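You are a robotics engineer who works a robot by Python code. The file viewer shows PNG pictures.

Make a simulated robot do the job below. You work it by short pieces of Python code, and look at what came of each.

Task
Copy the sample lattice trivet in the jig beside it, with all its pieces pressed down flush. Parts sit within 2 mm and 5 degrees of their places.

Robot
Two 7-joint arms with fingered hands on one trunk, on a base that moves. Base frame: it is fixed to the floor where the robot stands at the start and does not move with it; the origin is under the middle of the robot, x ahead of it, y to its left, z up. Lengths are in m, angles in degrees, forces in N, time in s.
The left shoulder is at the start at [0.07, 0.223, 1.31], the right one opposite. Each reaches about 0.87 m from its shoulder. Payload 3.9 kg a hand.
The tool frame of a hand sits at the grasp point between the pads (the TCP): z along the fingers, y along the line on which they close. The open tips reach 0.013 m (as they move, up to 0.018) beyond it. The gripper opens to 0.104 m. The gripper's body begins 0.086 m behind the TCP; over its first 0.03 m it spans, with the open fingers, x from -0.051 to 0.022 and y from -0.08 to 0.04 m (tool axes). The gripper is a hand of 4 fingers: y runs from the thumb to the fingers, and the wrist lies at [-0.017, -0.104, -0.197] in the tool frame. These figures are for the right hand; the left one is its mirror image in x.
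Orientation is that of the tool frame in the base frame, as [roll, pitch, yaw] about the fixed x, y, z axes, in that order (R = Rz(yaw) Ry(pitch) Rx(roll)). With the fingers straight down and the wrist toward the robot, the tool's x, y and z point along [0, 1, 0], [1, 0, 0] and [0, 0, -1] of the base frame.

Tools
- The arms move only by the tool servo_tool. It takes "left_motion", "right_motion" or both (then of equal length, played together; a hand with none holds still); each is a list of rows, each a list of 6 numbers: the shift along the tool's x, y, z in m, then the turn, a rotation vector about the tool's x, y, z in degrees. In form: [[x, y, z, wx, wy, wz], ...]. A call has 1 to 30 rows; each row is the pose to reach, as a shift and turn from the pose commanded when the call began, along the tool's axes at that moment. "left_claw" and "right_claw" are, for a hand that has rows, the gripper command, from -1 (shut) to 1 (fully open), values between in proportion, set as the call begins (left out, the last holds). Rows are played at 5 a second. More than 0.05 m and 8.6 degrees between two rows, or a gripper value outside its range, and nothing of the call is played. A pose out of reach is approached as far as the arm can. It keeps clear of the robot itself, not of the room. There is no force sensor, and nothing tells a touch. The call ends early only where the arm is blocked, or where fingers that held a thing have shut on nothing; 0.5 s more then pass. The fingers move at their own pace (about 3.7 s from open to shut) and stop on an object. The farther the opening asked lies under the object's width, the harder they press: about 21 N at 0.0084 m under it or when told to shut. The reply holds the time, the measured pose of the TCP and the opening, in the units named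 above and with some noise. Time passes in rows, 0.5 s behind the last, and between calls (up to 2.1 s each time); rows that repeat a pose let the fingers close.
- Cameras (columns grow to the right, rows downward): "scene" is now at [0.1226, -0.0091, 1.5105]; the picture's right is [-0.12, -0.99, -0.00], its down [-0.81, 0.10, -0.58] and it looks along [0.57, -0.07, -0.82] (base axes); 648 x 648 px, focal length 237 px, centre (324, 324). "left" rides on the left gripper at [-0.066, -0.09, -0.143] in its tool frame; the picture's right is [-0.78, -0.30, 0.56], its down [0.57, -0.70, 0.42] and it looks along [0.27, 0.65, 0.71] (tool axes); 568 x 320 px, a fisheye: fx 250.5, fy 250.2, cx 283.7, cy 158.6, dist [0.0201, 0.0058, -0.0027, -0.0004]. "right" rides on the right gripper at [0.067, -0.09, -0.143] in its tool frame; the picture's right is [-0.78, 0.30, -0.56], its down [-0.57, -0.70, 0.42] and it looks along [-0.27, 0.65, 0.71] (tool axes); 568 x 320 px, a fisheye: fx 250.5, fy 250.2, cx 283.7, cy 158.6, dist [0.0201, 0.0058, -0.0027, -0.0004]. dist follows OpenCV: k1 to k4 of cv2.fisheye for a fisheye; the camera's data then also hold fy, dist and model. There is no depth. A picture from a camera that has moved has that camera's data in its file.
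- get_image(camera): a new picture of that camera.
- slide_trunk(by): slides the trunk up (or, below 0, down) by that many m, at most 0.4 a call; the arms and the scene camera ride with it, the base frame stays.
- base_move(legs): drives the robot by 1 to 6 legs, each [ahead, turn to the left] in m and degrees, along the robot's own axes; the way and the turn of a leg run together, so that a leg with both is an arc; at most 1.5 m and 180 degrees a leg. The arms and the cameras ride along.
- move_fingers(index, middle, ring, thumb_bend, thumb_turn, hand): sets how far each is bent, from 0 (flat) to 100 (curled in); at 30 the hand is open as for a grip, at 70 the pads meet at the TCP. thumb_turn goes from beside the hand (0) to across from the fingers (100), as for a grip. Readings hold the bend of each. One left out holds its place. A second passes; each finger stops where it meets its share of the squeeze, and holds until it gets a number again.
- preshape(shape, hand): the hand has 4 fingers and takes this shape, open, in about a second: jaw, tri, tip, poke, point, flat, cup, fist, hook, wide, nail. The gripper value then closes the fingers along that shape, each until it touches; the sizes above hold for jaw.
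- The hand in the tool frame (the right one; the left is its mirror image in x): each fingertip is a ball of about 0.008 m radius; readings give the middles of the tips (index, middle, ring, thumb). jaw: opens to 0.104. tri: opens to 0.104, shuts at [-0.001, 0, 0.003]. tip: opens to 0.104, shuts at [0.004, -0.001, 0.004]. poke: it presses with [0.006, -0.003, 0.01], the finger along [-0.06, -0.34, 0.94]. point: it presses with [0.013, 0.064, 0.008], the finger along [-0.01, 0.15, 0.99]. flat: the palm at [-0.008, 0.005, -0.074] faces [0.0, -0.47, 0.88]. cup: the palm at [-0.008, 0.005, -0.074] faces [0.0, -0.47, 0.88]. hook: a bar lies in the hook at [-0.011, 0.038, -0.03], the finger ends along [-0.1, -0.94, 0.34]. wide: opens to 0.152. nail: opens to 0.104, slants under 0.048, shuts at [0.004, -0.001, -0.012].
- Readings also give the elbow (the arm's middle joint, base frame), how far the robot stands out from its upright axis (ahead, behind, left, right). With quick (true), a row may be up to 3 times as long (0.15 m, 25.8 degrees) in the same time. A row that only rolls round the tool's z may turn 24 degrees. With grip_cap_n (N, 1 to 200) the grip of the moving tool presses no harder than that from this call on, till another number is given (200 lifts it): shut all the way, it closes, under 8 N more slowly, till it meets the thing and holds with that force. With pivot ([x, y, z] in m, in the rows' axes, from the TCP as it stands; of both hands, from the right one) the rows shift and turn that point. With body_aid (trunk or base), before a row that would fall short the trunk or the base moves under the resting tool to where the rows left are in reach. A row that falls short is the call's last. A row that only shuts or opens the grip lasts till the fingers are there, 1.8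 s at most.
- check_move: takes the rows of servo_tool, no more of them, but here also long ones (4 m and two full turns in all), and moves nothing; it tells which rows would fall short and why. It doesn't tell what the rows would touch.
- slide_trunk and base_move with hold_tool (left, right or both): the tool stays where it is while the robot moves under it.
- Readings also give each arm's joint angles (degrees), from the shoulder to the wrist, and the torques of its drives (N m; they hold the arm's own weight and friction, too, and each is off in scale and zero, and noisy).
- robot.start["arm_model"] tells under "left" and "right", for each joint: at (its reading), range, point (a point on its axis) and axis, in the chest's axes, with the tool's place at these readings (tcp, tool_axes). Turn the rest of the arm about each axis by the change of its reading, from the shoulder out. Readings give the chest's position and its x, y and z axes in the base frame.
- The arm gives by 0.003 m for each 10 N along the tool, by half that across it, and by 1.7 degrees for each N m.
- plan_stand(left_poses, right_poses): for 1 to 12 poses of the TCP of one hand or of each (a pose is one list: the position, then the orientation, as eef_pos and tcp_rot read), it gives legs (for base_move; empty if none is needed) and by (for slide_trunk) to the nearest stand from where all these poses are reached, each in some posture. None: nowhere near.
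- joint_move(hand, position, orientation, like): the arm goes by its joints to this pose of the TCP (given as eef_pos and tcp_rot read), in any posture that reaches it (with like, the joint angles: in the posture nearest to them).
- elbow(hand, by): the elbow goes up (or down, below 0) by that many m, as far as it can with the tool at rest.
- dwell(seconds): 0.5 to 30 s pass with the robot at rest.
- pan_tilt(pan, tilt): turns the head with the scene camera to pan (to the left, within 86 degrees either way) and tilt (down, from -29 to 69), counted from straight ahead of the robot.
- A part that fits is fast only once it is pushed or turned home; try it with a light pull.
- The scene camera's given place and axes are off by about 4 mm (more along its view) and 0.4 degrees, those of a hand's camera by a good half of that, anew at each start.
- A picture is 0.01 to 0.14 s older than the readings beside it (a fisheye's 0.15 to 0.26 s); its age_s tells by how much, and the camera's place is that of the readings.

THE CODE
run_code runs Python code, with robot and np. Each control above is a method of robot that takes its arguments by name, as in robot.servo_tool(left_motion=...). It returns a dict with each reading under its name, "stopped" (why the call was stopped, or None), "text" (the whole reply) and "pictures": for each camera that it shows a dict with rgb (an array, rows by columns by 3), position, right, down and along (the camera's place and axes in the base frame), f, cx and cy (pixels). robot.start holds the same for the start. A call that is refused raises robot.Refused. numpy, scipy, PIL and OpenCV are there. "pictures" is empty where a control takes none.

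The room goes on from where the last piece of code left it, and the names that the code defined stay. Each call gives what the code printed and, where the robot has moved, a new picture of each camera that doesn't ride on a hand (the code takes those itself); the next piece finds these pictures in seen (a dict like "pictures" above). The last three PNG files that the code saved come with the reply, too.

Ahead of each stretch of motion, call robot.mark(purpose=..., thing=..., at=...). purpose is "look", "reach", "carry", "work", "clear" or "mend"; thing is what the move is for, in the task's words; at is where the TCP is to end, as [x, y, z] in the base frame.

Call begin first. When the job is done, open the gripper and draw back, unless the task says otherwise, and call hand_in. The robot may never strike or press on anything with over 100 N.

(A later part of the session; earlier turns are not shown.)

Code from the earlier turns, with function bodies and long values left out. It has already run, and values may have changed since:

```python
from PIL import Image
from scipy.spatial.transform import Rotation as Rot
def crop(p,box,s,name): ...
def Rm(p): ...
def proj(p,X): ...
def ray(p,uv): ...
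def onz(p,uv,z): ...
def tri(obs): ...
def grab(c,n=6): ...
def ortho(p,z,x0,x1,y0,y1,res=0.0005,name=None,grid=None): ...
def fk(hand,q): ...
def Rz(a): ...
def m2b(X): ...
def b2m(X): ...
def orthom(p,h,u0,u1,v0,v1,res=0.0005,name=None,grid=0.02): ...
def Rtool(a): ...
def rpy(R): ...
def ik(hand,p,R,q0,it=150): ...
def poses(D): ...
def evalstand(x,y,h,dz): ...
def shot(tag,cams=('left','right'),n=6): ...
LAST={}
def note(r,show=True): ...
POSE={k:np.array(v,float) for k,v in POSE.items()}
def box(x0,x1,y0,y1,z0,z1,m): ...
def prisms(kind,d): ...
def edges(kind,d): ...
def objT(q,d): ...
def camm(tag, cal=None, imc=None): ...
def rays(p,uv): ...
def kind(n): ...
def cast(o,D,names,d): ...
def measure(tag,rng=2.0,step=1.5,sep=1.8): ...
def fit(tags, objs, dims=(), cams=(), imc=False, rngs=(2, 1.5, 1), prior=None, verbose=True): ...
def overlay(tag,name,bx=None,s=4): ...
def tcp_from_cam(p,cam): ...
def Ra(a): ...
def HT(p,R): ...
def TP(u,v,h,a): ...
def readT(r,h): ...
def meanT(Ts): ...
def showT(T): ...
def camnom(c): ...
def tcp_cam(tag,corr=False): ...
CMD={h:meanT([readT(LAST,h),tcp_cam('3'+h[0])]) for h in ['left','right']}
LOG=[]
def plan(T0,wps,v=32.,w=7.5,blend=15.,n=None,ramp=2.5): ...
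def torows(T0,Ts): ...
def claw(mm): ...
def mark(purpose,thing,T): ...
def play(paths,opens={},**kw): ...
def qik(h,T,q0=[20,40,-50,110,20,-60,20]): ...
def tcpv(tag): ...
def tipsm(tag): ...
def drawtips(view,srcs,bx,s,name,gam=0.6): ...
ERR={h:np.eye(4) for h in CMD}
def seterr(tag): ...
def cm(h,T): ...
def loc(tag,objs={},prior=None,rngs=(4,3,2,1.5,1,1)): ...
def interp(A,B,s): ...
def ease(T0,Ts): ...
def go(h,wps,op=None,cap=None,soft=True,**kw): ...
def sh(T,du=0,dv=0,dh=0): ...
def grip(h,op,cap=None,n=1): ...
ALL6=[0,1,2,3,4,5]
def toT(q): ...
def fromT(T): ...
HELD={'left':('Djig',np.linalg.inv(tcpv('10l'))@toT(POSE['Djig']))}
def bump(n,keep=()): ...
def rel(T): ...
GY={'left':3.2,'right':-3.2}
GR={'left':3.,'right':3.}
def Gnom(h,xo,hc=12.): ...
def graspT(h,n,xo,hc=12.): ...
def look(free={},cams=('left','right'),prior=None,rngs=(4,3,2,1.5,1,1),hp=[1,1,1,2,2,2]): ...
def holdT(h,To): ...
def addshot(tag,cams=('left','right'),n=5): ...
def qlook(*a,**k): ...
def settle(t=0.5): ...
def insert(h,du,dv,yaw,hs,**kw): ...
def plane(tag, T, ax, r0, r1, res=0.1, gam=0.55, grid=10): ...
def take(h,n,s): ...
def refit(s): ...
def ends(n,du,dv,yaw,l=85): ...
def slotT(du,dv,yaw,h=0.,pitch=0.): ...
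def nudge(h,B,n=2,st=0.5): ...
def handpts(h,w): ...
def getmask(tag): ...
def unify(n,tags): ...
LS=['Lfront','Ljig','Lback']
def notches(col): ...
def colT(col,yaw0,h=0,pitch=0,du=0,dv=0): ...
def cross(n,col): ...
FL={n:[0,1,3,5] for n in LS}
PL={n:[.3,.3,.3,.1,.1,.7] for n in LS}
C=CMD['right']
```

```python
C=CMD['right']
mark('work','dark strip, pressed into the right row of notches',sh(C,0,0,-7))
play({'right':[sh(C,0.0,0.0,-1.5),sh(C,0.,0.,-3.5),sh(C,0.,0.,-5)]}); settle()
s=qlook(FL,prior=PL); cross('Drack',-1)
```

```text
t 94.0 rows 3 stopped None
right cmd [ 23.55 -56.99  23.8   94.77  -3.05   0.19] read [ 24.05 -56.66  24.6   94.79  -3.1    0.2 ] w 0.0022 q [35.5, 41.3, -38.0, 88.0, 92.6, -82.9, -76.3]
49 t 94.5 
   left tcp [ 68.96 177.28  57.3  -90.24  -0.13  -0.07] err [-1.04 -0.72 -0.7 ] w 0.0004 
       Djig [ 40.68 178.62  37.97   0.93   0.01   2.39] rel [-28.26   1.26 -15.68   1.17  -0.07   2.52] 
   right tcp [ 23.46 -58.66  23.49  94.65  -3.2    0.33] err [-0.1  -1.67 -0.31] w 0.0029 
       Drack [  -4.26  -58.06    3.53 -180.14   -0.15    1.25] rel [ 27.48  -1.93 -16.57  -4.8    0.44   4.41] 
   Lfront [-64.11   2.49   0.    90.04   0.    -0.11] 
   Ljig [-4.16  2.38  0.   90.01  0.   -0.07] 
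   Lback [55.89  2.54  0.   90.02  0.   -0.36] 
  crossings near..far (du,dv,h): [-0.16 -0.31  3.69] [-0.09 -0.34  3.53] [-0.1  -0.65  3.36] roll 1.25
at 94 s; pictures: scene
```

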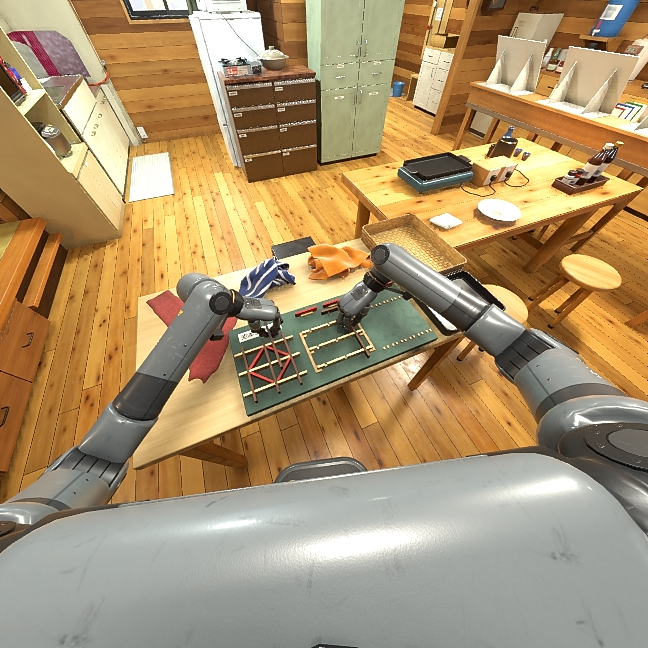

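```python
C=CMD['right']
play({'right':[sh(C,0.0,0.2,-1.5),sh(C,0.,0.4,-3.5),sh(C,0.,0.4,-5)]}); settle()
s=qlook(FL,prior=PL); cross('Drack',-1)
overlay(s+'r','b.png',s=3.6)
```

```text
t 95.3 rows 3 stopped None
right cmd [ 23.55 -56.59  18.8   94.77  -3.05   0.19] read [ 23.8  -56.8   20.3   94.79  -3.1    0.2 ] w 0.0029 q [35.4, 41.0, -38.3, 87.4, 92.3, -82.7, -76.7]
50 t 95.8 
   left tcp [ 68.69 177.06  57.55 -90.26  -0.1   -0.04] err [-1.31 -0.94 -0.45] w 0.0004 
       Djig [ 40.28 178.48  38.32   0.88  -0.01   2.37] rel [-28.41   1.31 -15.57   1.14  -0.05   2.47] 
   right tcp [ 23.56 -58.44  19.38  94.65  -3.19   0.29] err [ 0.01 -1.85  0.59] w 0.0016 
       Drack [ -4.24 -57.85  -0.12 179.91  -0.05   0.6 ] rel [ 27.58  -1.96 -16.1   -4.73   0.5    3.76] 
   Lfront [-64.12   2.48   0.    90.04   0.     0.02] 
   Ljig [-4.14  2.39  0.   90.02  0.   -0.13] 
   Lback [55.86  2.54  0.   90.01  0.   -0.37] 
  crossings near..far (du,dv,h): [-0.17 -0.18 -0.07] [-0.1  -0.19 -0.12] [-0.05 -0.43 -0.17] roll 0.6
at 96 s; pictures: scene, b.png
```

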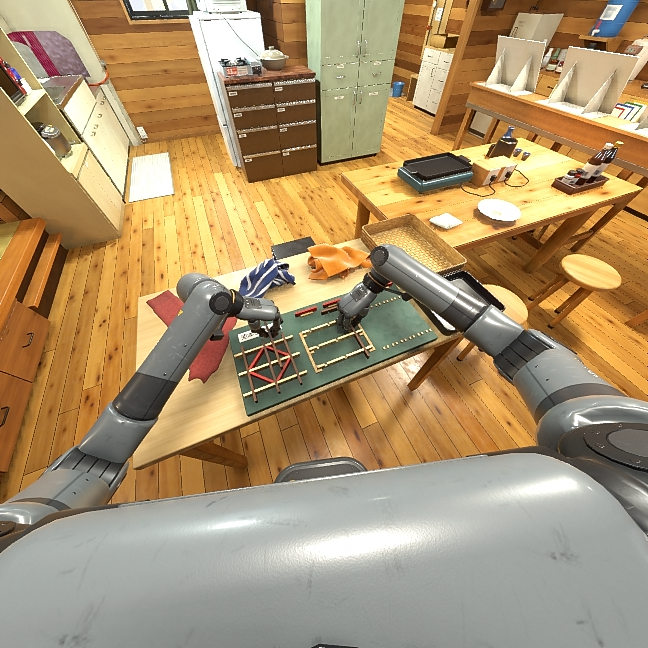

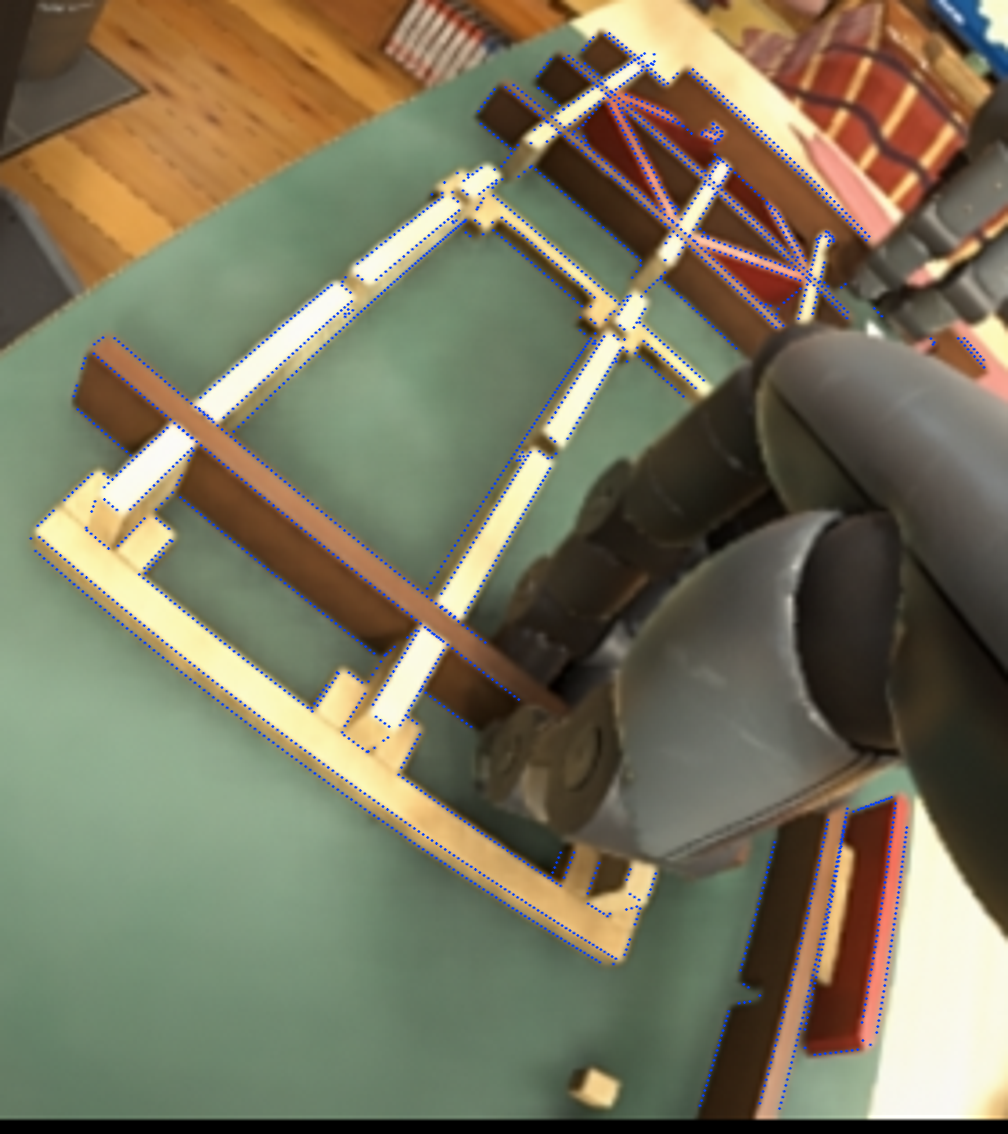

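```python
def go2(L,R,opens={},vl=30,vr=30,blend=10,**kw):
    n=max(len(plan(CMD['left'],L,v=vl,blend=blend)),len(plan(CMD['right'],R,v=vr,blend=blend)))
    return play({'left':plan(CMD['left'],L,v=vl,blend=blend,n=n),'right':plan(CMD['right'],R,v=vr,blend=blend,n=n)},opens,**kw)
mark('clear','dark strip in the right row',sh(CMD['right'],22,-40,38))
grip('right',14)
HELD.pop('right'); bump('Drack'); POSE['Drack'][[2,4,5]]=0
Tt=holdT('left',colT(1,0,0,-1.2)); print(showT(Tt))
mark('carry','dark strip into the left row of notches',Tt)
go2([sh(Tt,0,4,37),sh(Tt,0,0,26)],[sh(CMD['right'],0,0,34),sh(CMD['right'],24,-42,38)],vl=[26,10],vr=[12,16]); settle()
s=qlook({'Drack':ALL6}); cross('Djig',1)
overlay(s+'l','a.png',s=3.6);overlay(s+'r','b.png',s=3.6)
```

```text
t 97.3 rows 1 stopped None
right cmd [ 23.55 -56.59  18.8   94.77  -3.05   0.19] read [ 23.99 -56.12  19.9   94.79  -3.1    0.2 ] w 0.0148 q [35.4, 40.9, -38.3, 87.4, 92.2, -82.6, -76.7]
[64.0, 64.0, 95.0, 63.0, 100.0] [  7.8  15.    3.8 -11.   15.5   4.9   0.6 -16.4   2.4]
[ 25.27  62.21  20.33 -90.9   -2.34   1.24]
t 99.4 rows 8 stopped None
left cmd [ 25.27  62.21  46.33 -90.9   -2.34   1.24] read [ 23.97  61.35  45.5  -90.75  -2.3    1.2 ] w 0.0004 q [19.5, 20.2, -37.1, 109.0, 44.9, -73.1, -24.9]
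right cmd [ 47.55 -98.59  56.8   94.77  -3.05   0.19] read [ 45.82 -98.91  56.7   94.79  -3.1    0.2 ] w 0.0141 q [40.4, 42.0, -35.2, 80.8, 95.6, -88.4, -79.8]
51 t 99.9 
   left tcp [ 24.37  60.7   45.56 -90.82  -2.4    1.15] err [-0.9  -1.51 -0.78] w 0.0004 
       Djig [-3.23 61.82 25.75  0.49 -1.25  0.07] rel [-27.93   1.39 -15.53   1.25  -0.16   2.49] 
   right tcp [ 46.05 -99.97  55.51  94.65  -3.18   0.35] err [-1.5  -1.38 -1.29] w 0.0141 
   Drack [ -4.14 -57.09   0.   180.32   0.    -0.18] 
  crossings near..far (du,dv,h): [ 0.85 -1.18 24.44] [ 0.85 -0.58 25.75] [ 0.87 -0.22 27.06] roll 0.07
at 100 s; pictures: scene, a.png, b.png
```

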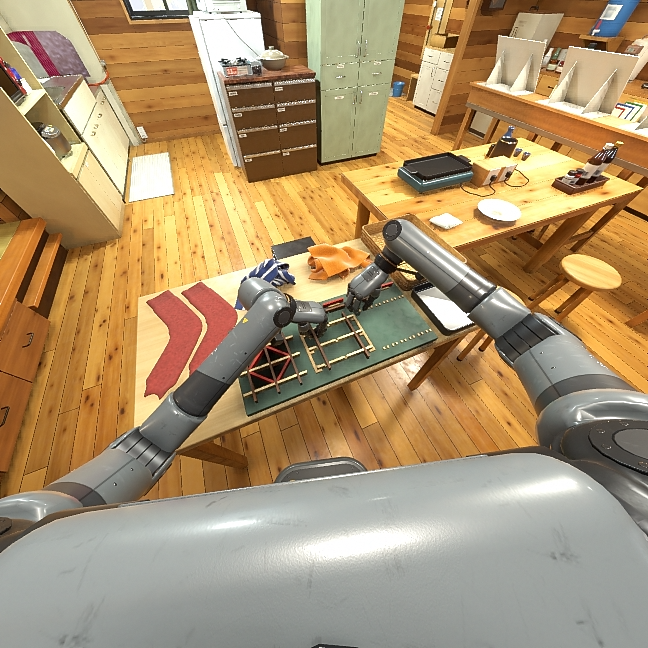

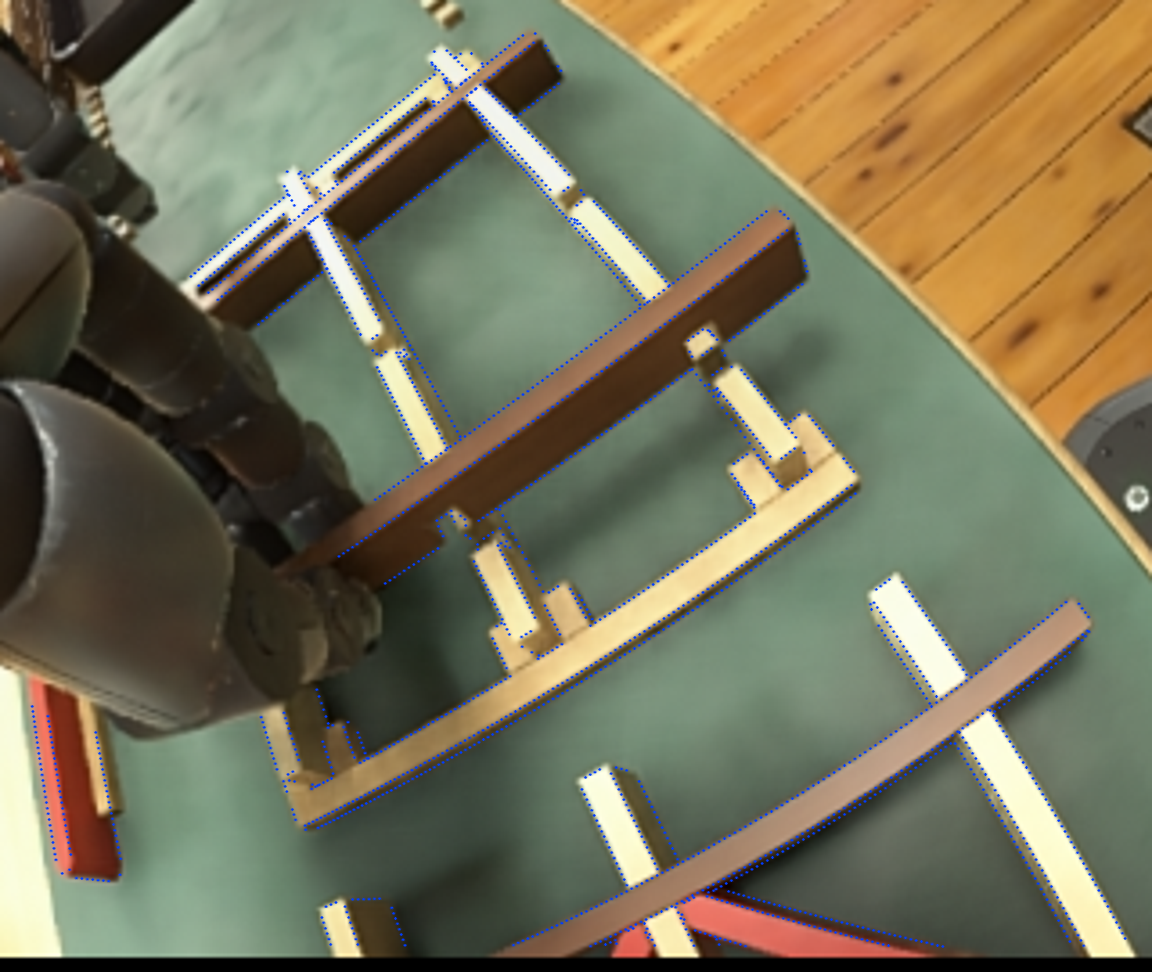

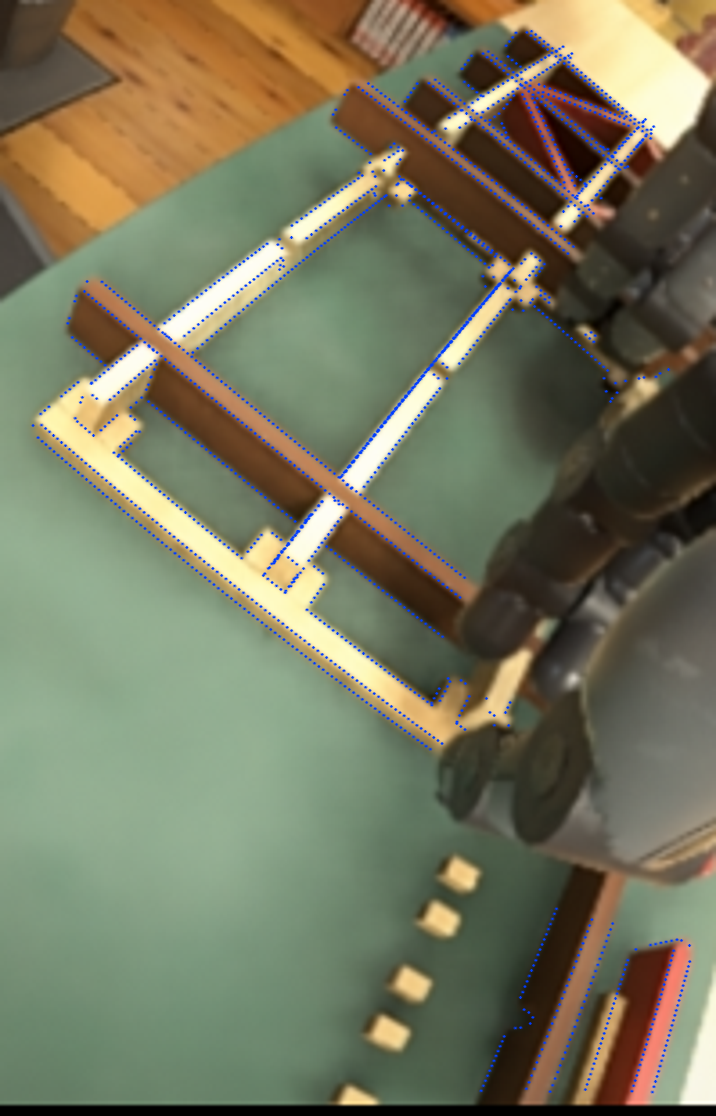

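```python
for n in LS: bump(n,('51l','51r'))
fit(['51l','51r'],{**{n:[0,1,3] for n in LS},'Drack':ALL6,'Djig':ALL6},imc=3,rngs=(1.5,1,1),prior={n:[.5,.7,.3,.2,.1,.7] for n in LS})
take('left','Djig','51'); seterr('51l'); cross('Drack',-1); cross('Djig',1)
nudge('left',holdT('left',colT(1,0,20.6,-1.25)),3)
s=qlook(FL,prior=PL); cross('Djig',1)
```

```text
{'51l': (1691, 0.1), '51r': (1369, 0.09)}
Lfront [-64.15   2.35   0.    90.02   0.     0.02] sd [0.08 0.15 0.05]
Ljig [-4.18  2.78  0.   90.02  0.   -0.13] sd [0.07 0.15 0.05]
Lback [55.93  2.87  0.   89.99  0.   -0.37] sd [0.19 0.42 0.12]
Drack [ -4.18 -57.09   0.01 180.32   0.    -0.17] sd [0.23 0.21 0.08 0.11 0.11 0.62]
Djig [-3.24 61.82 25.77  0.49 -1.26  0.08] sd [0.14 0.13 0.13 0.13 0.17 0.28]
held [-27.93   1.39 -15.52   1.26  -0.17   2.5 ]
51l actual [ 24.36  60.7   45.57 -90.82  -2.39   1.14] cmd [ 25.27  62.21  46.33 -90.9   -2.34   1.24] err [-0.92 -1.51 -0.77]
  crossings near..far (du,dv,h): [-0.05  0.21  0.01] [-0.    0.12  0.01] [-0.04  0.36  0.01] roll -0.17
  crossings near..far (du,dv,h): [ 0.85 -1.06 24.44] [ 0.88 -0.96 25.77] [ 0.76 -0.54 27.09] roll 0.08
t 100.7 rows 3 stopped None
left cmd [ 24.44  62.96  41.16 -91.15  -2.42   1.22] read [ 22.64  61.42  41.   -91.35  -2.3    1.2 ] w 0.0004 q [19.3, 20.3, -37.4, 108.5, 45.2, -72.6, -25.8]
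52 t 101.2 
   left tcp [ 23.86  61.09  40.68 -91.32  -2.36   1.14] err [-0.58 -1.87 -0.48] w 0.0004 
       Djig [-3.78 62.4  20.81 -0.02 -1.25  0.08] rel [-27.98   1.34 -15.6    1.25  -0.17   2.47] 
   right tcp [ 46.   -99.91  55.54  94.64  -3.18   0.32] err [-1.55 -1.32 -1.25] w 0.0141 
   Lfront [-64.14   2.41   0.    90.04   0.     0.01] 
   Ljig [-4.13  2.75  0.   90.02  0.   -0.27] 
   Lback [55.92  2.92  0.   89.99  0.   -0.38] 
  crossings near..far (du,dv,h): [ 0.31  0.   19.5 ] [ 0.32 -0.36 20.81] [ 0.23 -0.55 22.12] roll 0.08
at 101 s; pictures: scene
```

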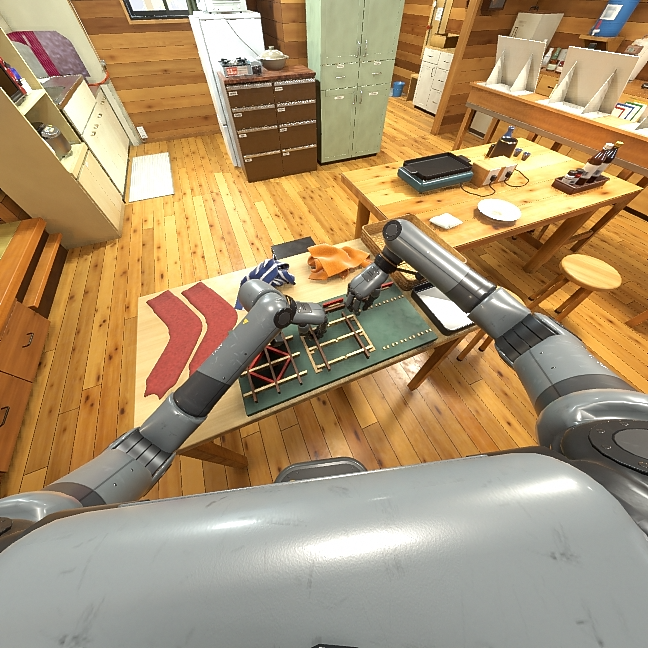

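```python
def trim(h,To,g=0.6):
    n=HELD[h][0]; To=To.copy(); To[2,3]=toT(POSE[n])[2,3]; return interp(CMD[h],holdT(h,To),g)
def lower(h,A,dhs): play({h:[sh(A,0,0,-d) for d in dhs]}); settle()
lower('left',trim('left',colT(1,0,20,-1.25)),[0.6,1.7,3,4.3,5.3])
s=qlook(FL,prior=PL); cross('Djig',1)
```

```text
t 102.5 rows 5 stopped None
left cmd [ 24.27  63.23  35.86 -91.    -2.48   1.22] read [ 24.48  62.76  33.4  -91.35  -2.3    1.2 ] w 0.0004 q [19.0, 20.4, -37.5, 107.9, 45.2, -71.8, -26.4]
53 t 103.0 
   left tcp [ 24.15  62.6   34.42 -91.35  -2.37   1.12] err [-0.12 -0.63 -1.44] w 0.0004 
       Djig [-3.56 63.84 14.44 -0.1  -1.16  0.15] rel [-28.05   1.27 -15.72   1.2   -0.1    2.55] 
   right tcp [ 45.97 -99.93  55.59  94.64  -3.18   0.31] err [-1.58 -1.34 -1.21] w 0.0141 
   Lfront [-64.01   2.45   0.    89.91   0.     0.2 ] 
   Ljig [-3.92  2.78  0.   89.89  0.   -0.18] 
   Lback [55.91  2.97  0.   89.99  0.   -0.39] 
  crossings near..far (du,dv,h): [ 0.24  1.48 13.22] [ 0.18  1.05 14.43] [ 0.47  0.76 15.65] roll 0.15
at 103 s; pictures: scene
```

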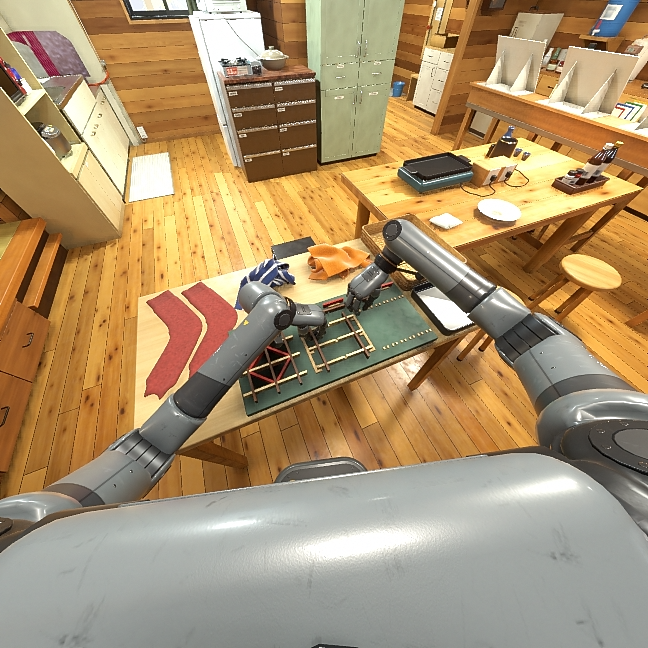

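```python
A=trim('left',colT(1,0,14,-1.2,du=-0.15),0.8)
play({'left':[sh(interp(CMD['left'],A,.6),0,0,-0.8),sh(A,0,0,-2),sh(A,0,0,-3)]}); settle()
s=qlook(FL,prior=PL); cross('Djig',1)
```

```text
t 104.0 rows 3 stopped None
left cmd [ 23.91  62.51  32.88 -90.73  -2.6    1.25] read [ 23.97  62.08  31.2  -90.84  -2.3    1.  ] w 0.001 q [18.7, 20.2, -37.8, 107.7, 44.6, -71.4, -26.0]
54 t 104.5 
   left tcp [ 23.68  61.86  32.17 -90.87  -2.33   1.11] err [-0.23 -0.66 -0.7 ] w 0.001 
       Djig [-4.19 62.57 12.18  1.15 -1.35  0.03] rel [-28.19   0.96 -15.75   1.96  -0.32   2.4 ] 
   right tcp [ 45.89 -99.99  55.7   94.62  -3.16   0.3 ] err [-1.66 -1.4  -1.09] w 0.0141 
   Lfront [-64.14   2.48   0.    90.     0.    -0.11] 
   Ljig [-3.92  2.77  0.   89.86  0.   -0.24] 
   Lback [55.91  3.04  0.   89.99  0.   -0.38] 
  crossings near..far (du,dv,h): [-0.11 -1.11 10.76] [-0.49 -0.21 12.18] [-0.18  0.72 13.59] roll 0.03
at 105 s; pictures: scene
```

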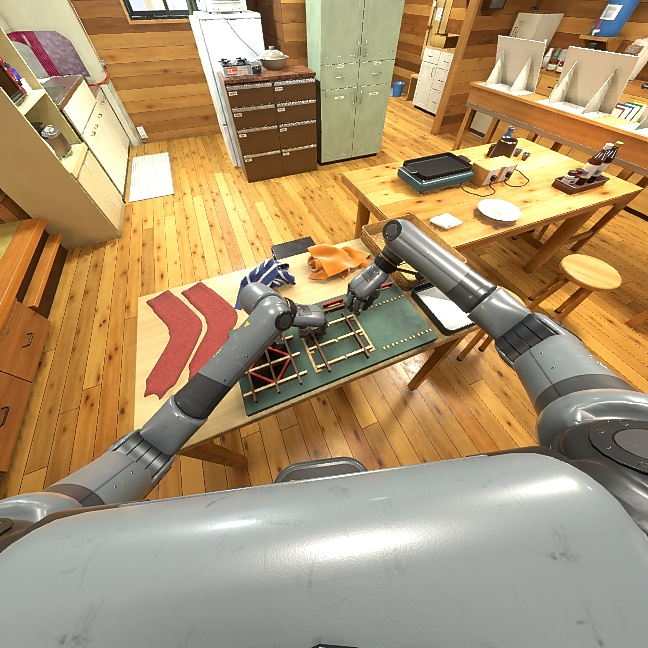

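```python
A=trim('left',colT(1,0,14,-1.3),0.9)
play({'left':[sh(interp(CMD['left'],A,.7),0,0,-0.5),sh(A,0,0,-1)]}); settle()
s=qlook(FL,prior=PL); cross('Djig',1)
```

```text
t 105.2 rows 2 stopped None
left cmd [ 24.14  62.31  31.86 -91.51  -2.63   1.21] read [ 23.81  62.23  30.8  -91.74  -2.6    0.9 ] w 0.001 q [18.9, 20.3, -37.6, 107.3, 45.7, -71.2, -27.1]
55 t 105.7 
   left tcp [ 23.64  61.39  30.93 -91.72  -2.62   1.  ] err [-0.5  -0.92 -0.93] w 0.001 
       Djig [-4.21 62.5  11.01  0.3  -1.19 -0.09] rel [-28.14   1.01 -15.72   1.96  -0.29   2.57] 
   right tcp [ 45.87 -99.91  55.74  94.62  -3.15   0.31] err [-1.68 -1.32 -1.05] w 0.0141 
   Lfront [-64.17   2.52   0.    90.03   0.    -0.19] 
   Ljig [-3.98  2.6   0.   89.89  0.   -0.32] 
   Lback [55.96  3.05  0.   89.97  0.   -0.25] 
  crossings near..far (du,dv,h): [-0.05 -0.32  9.77] [-0.39 -0.09 11.01] [-0.26 -0.23 12.26] roll -0.09
at 106 s; pictures: scene
```

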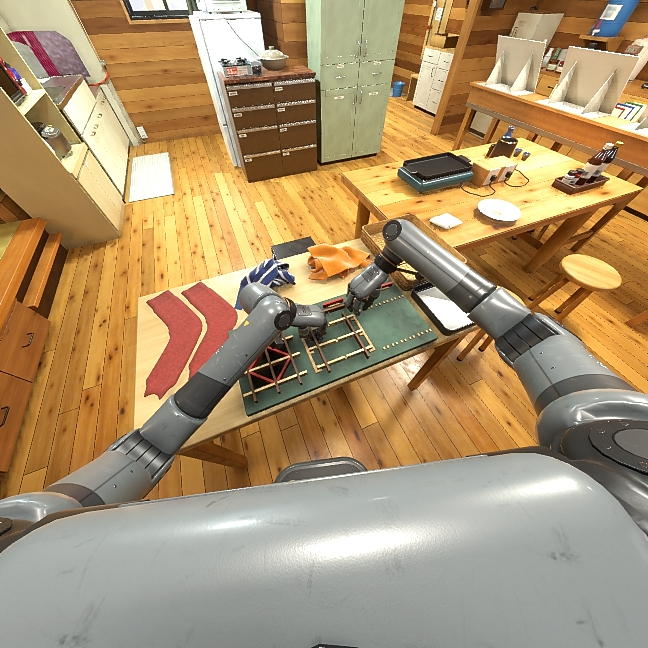

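```python
mark('work','dark strip, pressed into the left row of notches',sh(CMD['left'],0,0,-11))
lower('left',sh(CMD['left'],0.05,0.1,0),[1,2.3,3.7,4.8])
s=qlook(FL,prior=PL); cross('Djig',1)
```

```text
t 106.7 rows 4 stopped None
left cmd [ 24.19  62.41  27.06 -91.51  -2.63   1.21] read [ 23.31  61.23  27.1  -91.64  -2.6    0.9 ] w 0.0001 q [18.6, 20.3, -37.8, 106.8, 45.6, -70.7, -27.4]
56 t 107.2 
   left tcp [ 23.46  61.75  26.38 -91.69  -2.65   0.92] err [-0.73 -0.66 -0.67] w 0.0001 
       Djig [-4.16 63.05  6.22 -0.09 -1.15 -0.64] rel [-27.91   1.24 -15.99   1.55  -0.3    2.03] 
   right tcp [ 45.83 -99.92  55.59  94.63  -3.2    0.19] err [-1.72 -1.33 -1.2 ] w 0.0141 
   Lfront [-64.12   2.9    0.    90.04   0.    -0.1 ] 
   Ljig [-4.11  2.75  0.   89.95  0.   -0.33] 
   Lback [55.87  3.01  0.   89.98  0.   -0.34] 
  crossings near..far (du,dv,h): [-0.06  0.29  5.02] [-0.14  0.35  6.22] [-0.1  -0.    7.42] roll -0.64
at 107 s; pictures: scene
```

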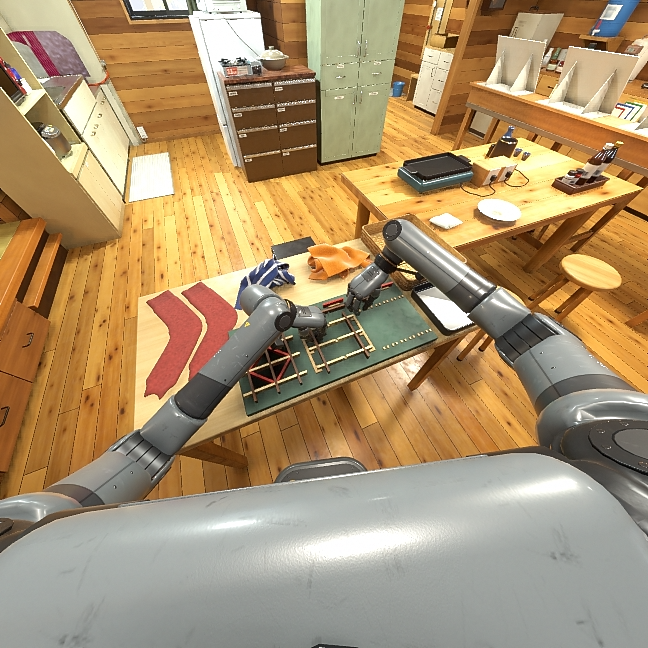

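```python
B=holdT('left',colT(1,0,-2.0,-0.1,dv=0.05)); print(showT(B))
nudge('left',B,4)
s=qlook(FL,prior=PL); cross('Djig',1)
```

```text
[ 24.51  62.19  18.31 -91.32  -2.01   0.15]
t 108.2 rows 4 stopped None
left cmd [ 24.51  62.19  18.31 -91.32  -2.01   0.15] read [ 23.84  60.55  20.6  -91.6   -2.3    0.1 ] w 0.0001 q [19.1, 20.0, -38.0, 105.3, 46.2, -70.5, -27.8]
57 t 108.7 
   left tcp [ 23.99  61.39  20.41 -91.61  -2.31   0.09] err [-0.52 -0.8   2.1 ] w 0.0001 
       Djig [-3.92 62.58  0.51 -0.28 -0.41 -1.04] rel [-27.95   1.07 -16.14   1.32  -0.37   1.27] 
   right tcp [ 45.53 -99.67  55.92  94.65  -3.22   0.19] err [-2.02 -1.08 -0.88] w 0.0141 
   Lfront [-64.07   3.13   0.    90.02   0.    -0.02] 
   Ljig [-4.01  2.81  0.   89.96  0.   -0.3 ] 
   Lback [55.88  2.86  0.   89.96  0.   -0.32] 
  crossings near..far (du,dv,h): [ 0.14 -0.17  0.08] [ 0.07 -0.14  0.51] [ 0.17 -0.49  0.94] roll -1.04
at 109 s; pictures: scene
```

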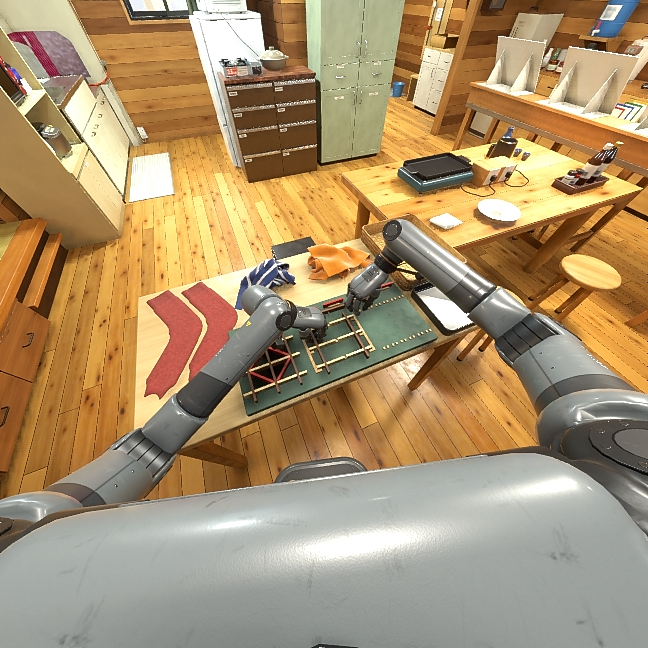

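```python
GY['left']=2.; GR['left']=3.
TG=graspT('left','Dback',26,14); print(showT(TG))
for T in [TG,sh(TG,0,0,40)]:
    print(qik('left',T,LAST['left_joint angles']))
rows=torows(CMD['left'],plan(CMD['left'],[sh(CMD['left'],0,0,35),sh(TG,0,0,35),TG]))
print(robot.check_move(left_motion=rows)['text'])
a=plane('19l',tcpv('19r'),(0,-8,1,2),(60,-40),(-40,25),res=0.1,gam=0.45)
b=plane('35l',tcpv('35r'),(0,-8,1,2),(60,-40),(-40,25),res=0.1,gam=0.45)
Image.fromarray(np.vstack([a,b])).save('a.png')
```

```text
[ 104.62 -105.61   21.19   -3.35   -3.      0.1 ]
(array([ 64.69779511,  -3.63626219, -82.61757205,  53.74909451,  24.53204016, -73.70183473,  98.04029078]), np.float64(6.824881212915436e-17))
(array([ 68.915829  ,   0.41230033, -82.17652006,  61.45775587,  28.71312005, -78.20635381,  98.48650776]), np.float64(3.757479910352685e-16))
every row is in reach
left fingertips at the last pose, as now bent (base frame): [[0.778, -0.166, 0.809], [0.774, -0.148, 0.809], [0.755, -0.133, 0.876], [0.76, -0.163, 0.809]]
at 109 s; pictures: scene, a.png
```

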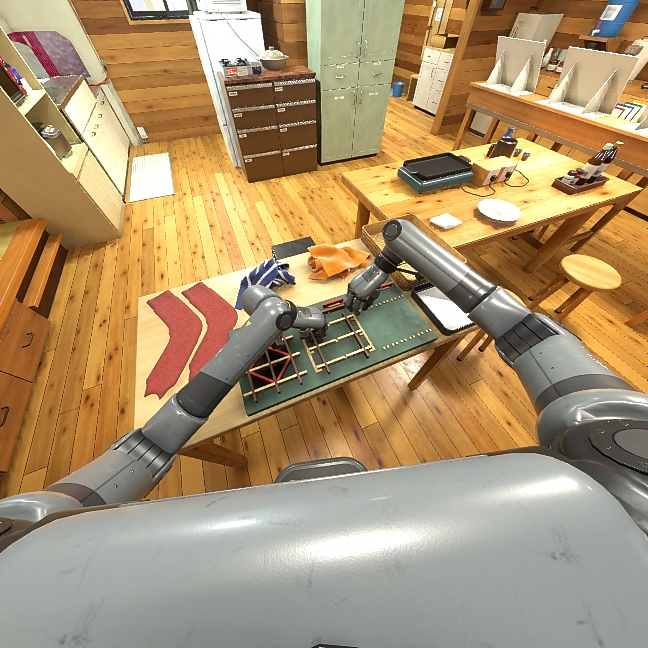

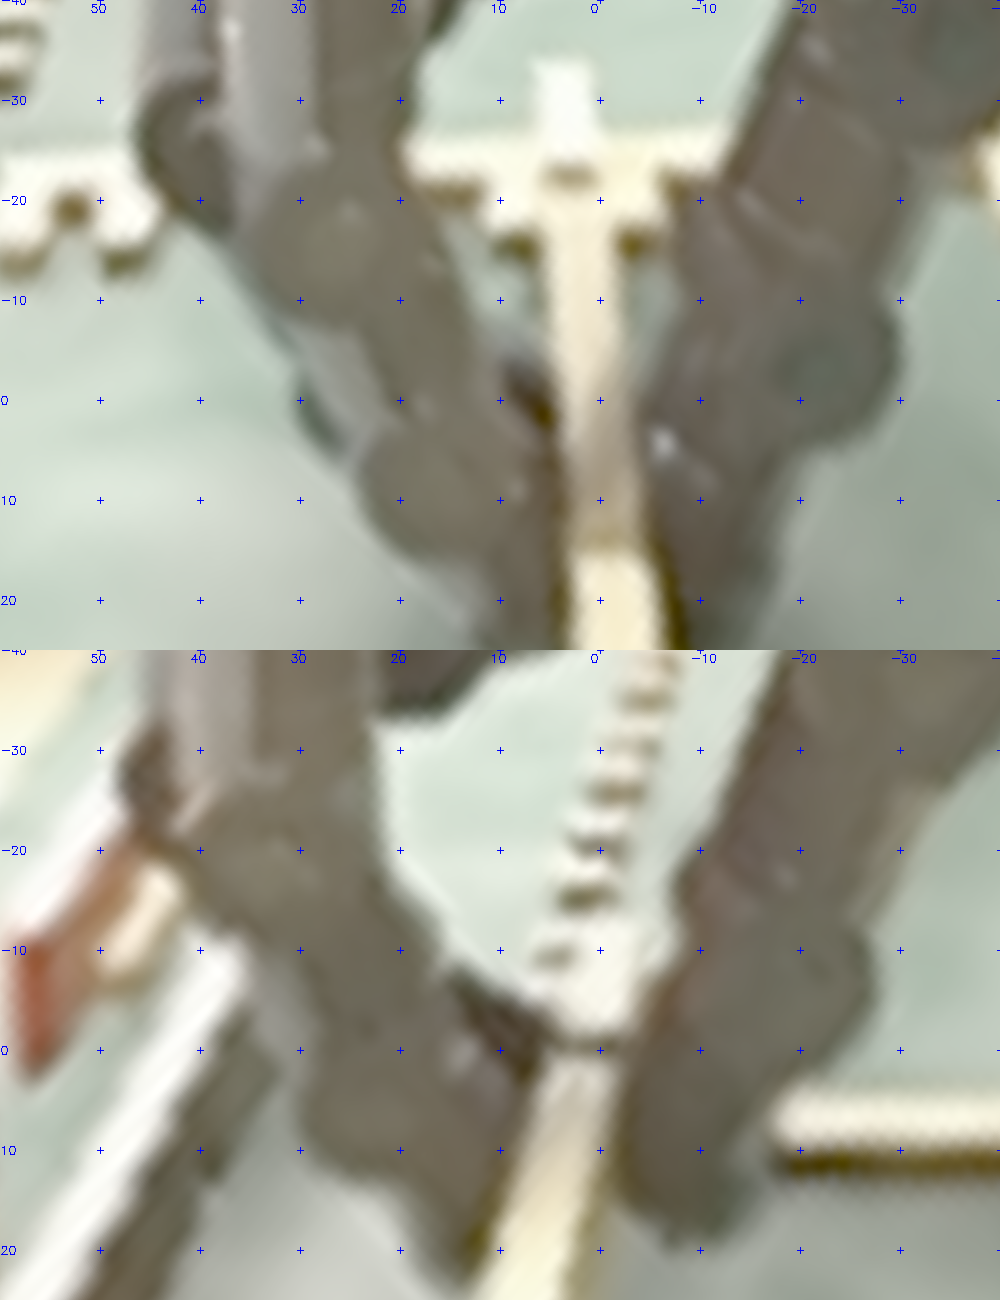

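```python
C=CMD['left']
B=sh(C,-0.1,0.4,-1.8); B[:3,:3]=Rot.from_euler('xyz',[0.6,0.4,0.1],degrees=True).as_matrix()@B[:3,:3]
nudge('left',B,2)
s=qlook(FL,prior=PL); cross('Djig',1)
# basket rim
print(tri([(camm('3r'),(700/2.4,118/2.4)),(camm('0r'),(577/2,105/2))]), tri([(camm('3r'),(665/2.4,345/2.4)),(camm('0r'),(553/2,235/2))]))
```

```text
t 109.2 rows 2 stopped None
left cmd [ 24.41  62.59  16.51 -91.21  -1.42  -0.26] read [ 23.72  60.48  20.2  -91.6   -1.6    0.  ] w 0.0001 q [19.5, 19.9, -38.2, 104.9, 46.1, -71.0, -27.3]
58 t 109.7 
   left tcp [ 23.93  61.19  20.16 -91.62  -1.61  -0.08] err [-0.48 -1.39  3.65] w 0.0001 
       Djig [-3.95 62.65  0.39 -0.32 -0.35 -0.3 ] rel [-27.89   1.12 -16.1    1.28  -0.47   1.31] 
   right tcp [ 45.21 -99.61  56.15  94.64  -3.22   0.13] err [-2.34 -1.02 -0.65] w 0.0141 
   Lfront [-64.07   3.18   0.    90.03   0.     0.04] 
   Ljig [-4.    2.78  0.   89.94  0.   -0.44] 
   Lback [55.91  2.65  0.   89.95  0.   -0.22] 
  crossings near..far (du,dv,h): [ 0.12 -0.17  0.02] [ 0.02 -0.11  0.39] [ 0.09 -0.32  0.75] roll -0.3
(array([ 425.18881538, -315.75748247,   39.60004921]), [array([0.17, 0.19]), array([-0.13, -0.15])]) (array([  52.60436415, -273.91901307,   91.7113411 ]), [array([ 0.27, -0.01]), array([-0.18,  0.01])])
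at 110 s; pictures: scene
```

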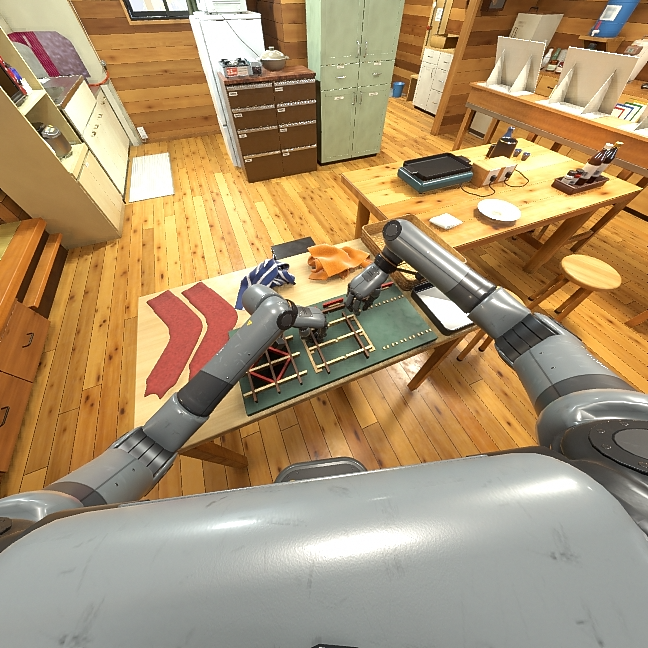

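```python
mark('clear','dark strip in the left row',sh(CMD['left'],0,0,38))
play({'left':[sh(CMD['left'],0,-0.3,2.5),sh(CMD['left'],0,-0.3,4.4)]})
grip('left',12.5)
HELD.pop('left'); bump('Djig'); POSE['Djig'][[2,4,5]]=0
ERR['left']=HT([-0.7,-0.9,-0.8],ERR['left'][:3,:3])
TG=graspT('left','Dback',26,14)
mark('reach','last dark strip, in front of the red pieces',TG)
RW=TP(125,-248,92,88)
go2([sh(CMD['left'],0,0,36),cm('left',sh(TG,-2,0,36)),cm('left',sh(TG,-2,0,19))],[interp(CMD['right'],RW,0.93),RW],vl=[14,30,12],vr=[26,2]); settle()
s=qlook({'Djig':ALL6,'Dback':[0,1,3]}); cross('Djig',1); print(LAST['left_fingertips'])
overlay(s+'l','a.png',s=3.6);overlay(s+'r','b.png',s=3.6)
```

```text
t 110.3 rows 2 stopped None
left cmd [ 24.41  62.29  20.91 -91.21  -1.42  -0.26] read [ 24.16  60.57  20.6  -91.6   -1.6   -0.1 ] w 0.0001 q [19.6, 19.9, -38.2, 105.0, 46.1, -71.2, -27.2]
t 111.8 rows 1 stopped None
left cmd [ 24.41  62.29  20.91 -91.21  -1.42  -0.26] read [ 24.1   60.37  20.5  -91.59  -1.6   -0.2 ] w 0.0132 q [19.5, 19.9, -38.1, 105.0, 46.1, -71.2, -27.3]
[64.0, 65.0, 95.0, 64.0, 100.0] [ -8.4  15.    4.2  11.6  13.9   4.4   0.4 -17.1   4. ]
t 114.8 rows 18 stopped None
left cmd [ 103.32 -104.71   40.99   -2.95   -2.81    0.29] read [ 59.74 -12.67  55.6  -51.6   -2.1    0.  ] w 0.0116 q [26.9, 10.2, -47.3, 97.1, 12.1, -69.1, 23.9]
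right cmd [ 125. -248.   92.   88.    0.    0.] read [ 113.43 -225.71   86.5    88.9    -0.5    -0.1 ] w 0.0141 q [67.5, 30.3, -36.4, 22.8, 91.7, -95.8, -105.3]
59 t 115.3 
   left tcp [ 60.5  -13.44  56.78 -51.63  -2.2   -0.07] err [-42.82  91.28  15.79] w 0.0116 
   right tcp [ 113.72 -226.68   86.98   88.81   -0.42   -0.19] err [-11.28  21.32  -5.02] w 0.0141 
   Djig [-4.23 62.64 -0.33 -0.13 -0.39  0.25] 
   Dback [105.05 -79.27   0.    88.84   0.     0.  ] 
  crossings near..far (du,dv,h): [-0.16 -0.42 -0.74] [-0.25 -0.16 -0.33] [-0.19 -0.16  0.07] roll 0.25
[[-0.0084, 0.015, 0.0042], [0.0116, 0.0139, 0.0044], [0.0295, -0.007, -0.0534], [-0.0004, -0.0148, 0.003]]
at 115 s; pictures: scene, a.png, b.png
```

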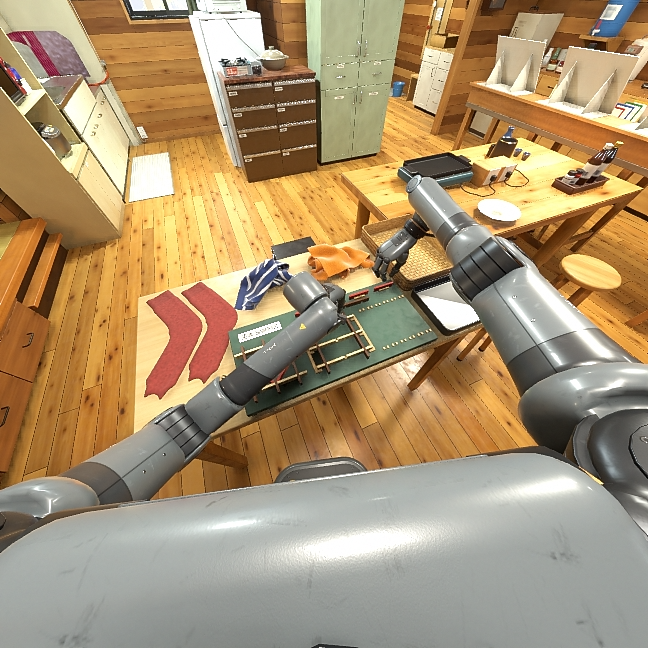

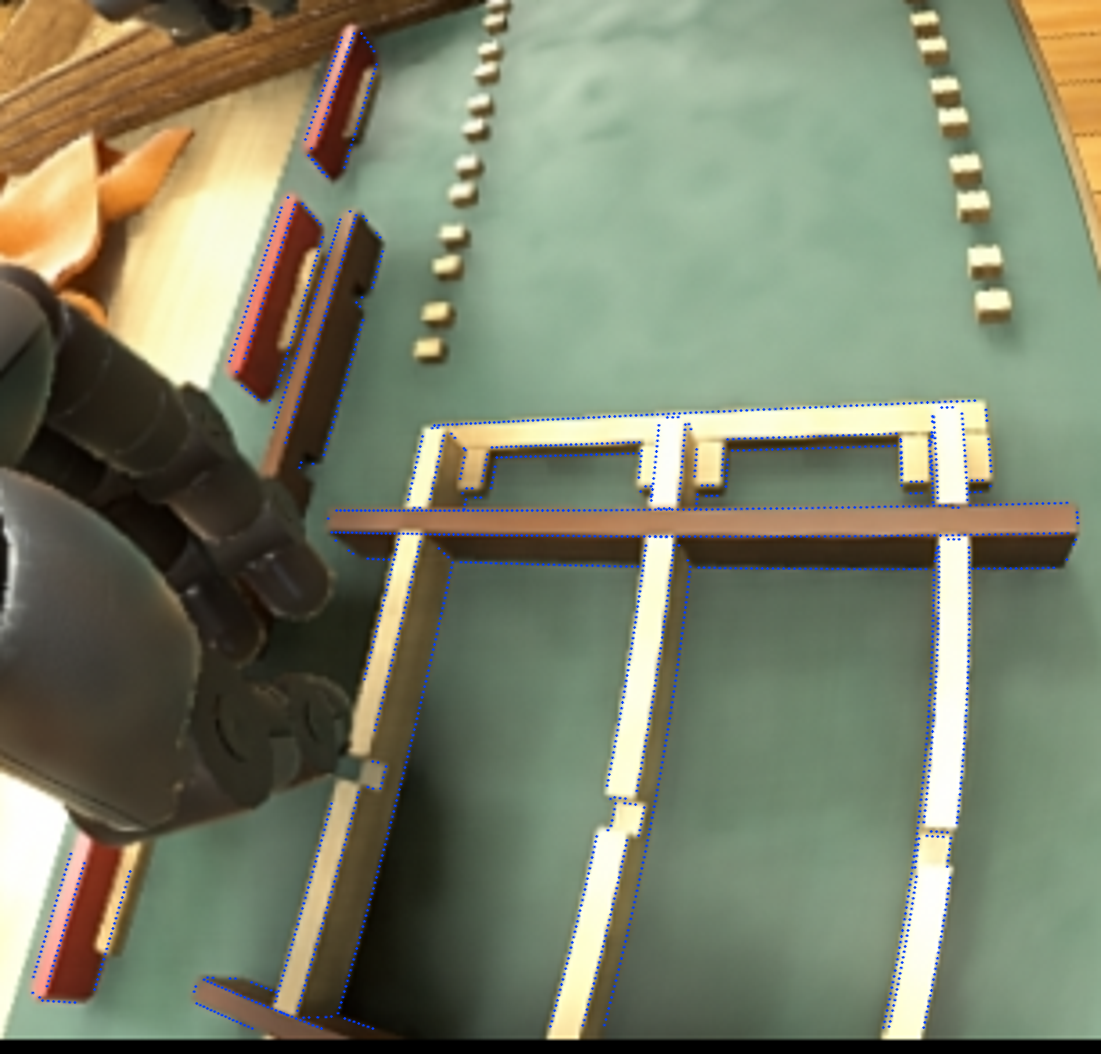

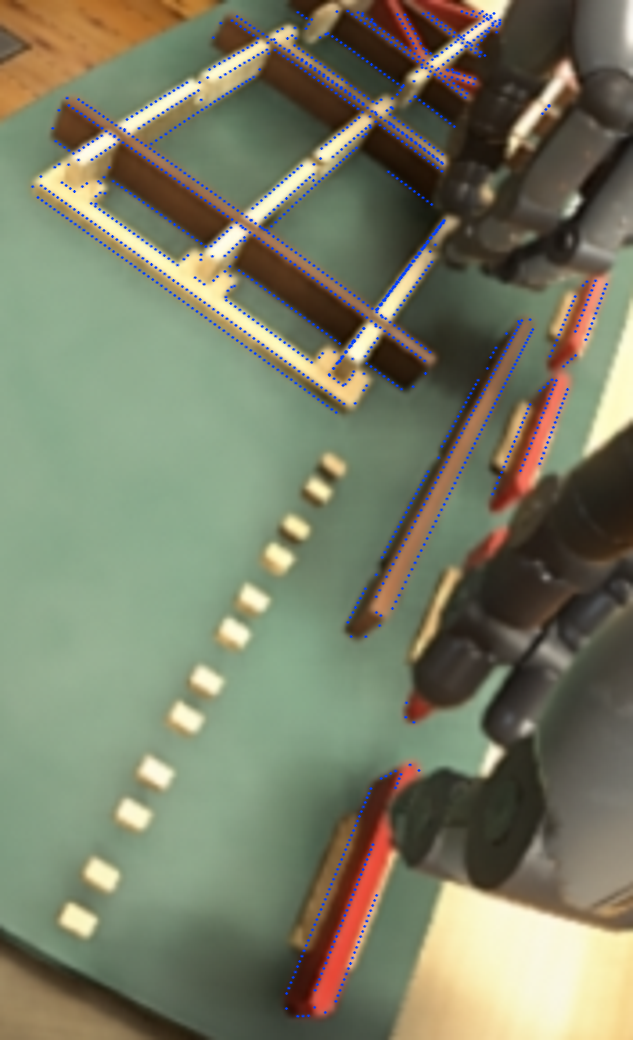

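```python
print(LOG[-1][1]['text'][:600]); print([k for k in LOG[-1][1] if k not in LOG[-2][1]], {k:LOG[-1][1][k] for k in LOG[-1][1] if k not in LOG[-2][1]})
C0=LOG[-2][0]['left']; Cend=CMD['left'].copy()
Ts=plan(C0,[sh(C0,0,0,36),sh(Cend,0,0,17),Cend],v=[14,30,12],blend=10,n=18)
for i in range(8,13): print(i,showT(Ts[i]))
```

```text
time_s: 114.8
left_eef_pos: [0.7009, -0.0825, 0.8476]
left_tcp_rot: [177.9, 0.0, 54.6]
left_grip_width: 0.0116
left_shape: tri
left_bend: [64.0, 65.0, 95.0, 65.0, 100.0]
left_fingertips: [[-0.0084, 0.015, 0.0042], [0.0116, 0.0139, 0.0044], [0.0295, -0.007, -0.0534], [-0.0004, -0.0148, 0.003]]
left_joint angles: [26.9, 10.2, -47.3, 97.1, 12.1, -69.1, 23.9]
left_joint torques: [11.69, -2.88, 4.0, 8.19, -0.92, 0.74, 0.02]
left_elbow: [0.3838, 0.2415, 0.9635]
right_eef_pos: [0.8119, -0.2721, 0.8785]
right_tcp_rot: [179.5, 0.1, -164.9]
right_grip_width: 0.0141
right_shape: tri
right_bend: [64.0, 65
['right hand out of reach, approached as far as the arm can', "right joints allow a turn about the tool's z of"] {'right hand out of reach, approached as far as the arm can': 'row 9 (row 9: the arm is stretched; short by 0.008 m and 0.0 degrees)', "right joints allow a turn about the tool's z of": [0.0, 0.0]}
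8 [ 59.99 -13.02  57.4  -51.42  -1.93   0.26]
9 [ 66.56 -26.93  57.49 -44.07  -2.05   0.32]
10 [ 73.13 -40.83  57.58 -36.72  -2.19   0.35]
11 [ 79.7  -54.74  57.67 -29.38  -2.32   0.37]
12 [ 86.27 -68.64  57.76 -22.03  -2.46   0.37]
at 115 s; pictures: none, as the robot has not moved
```

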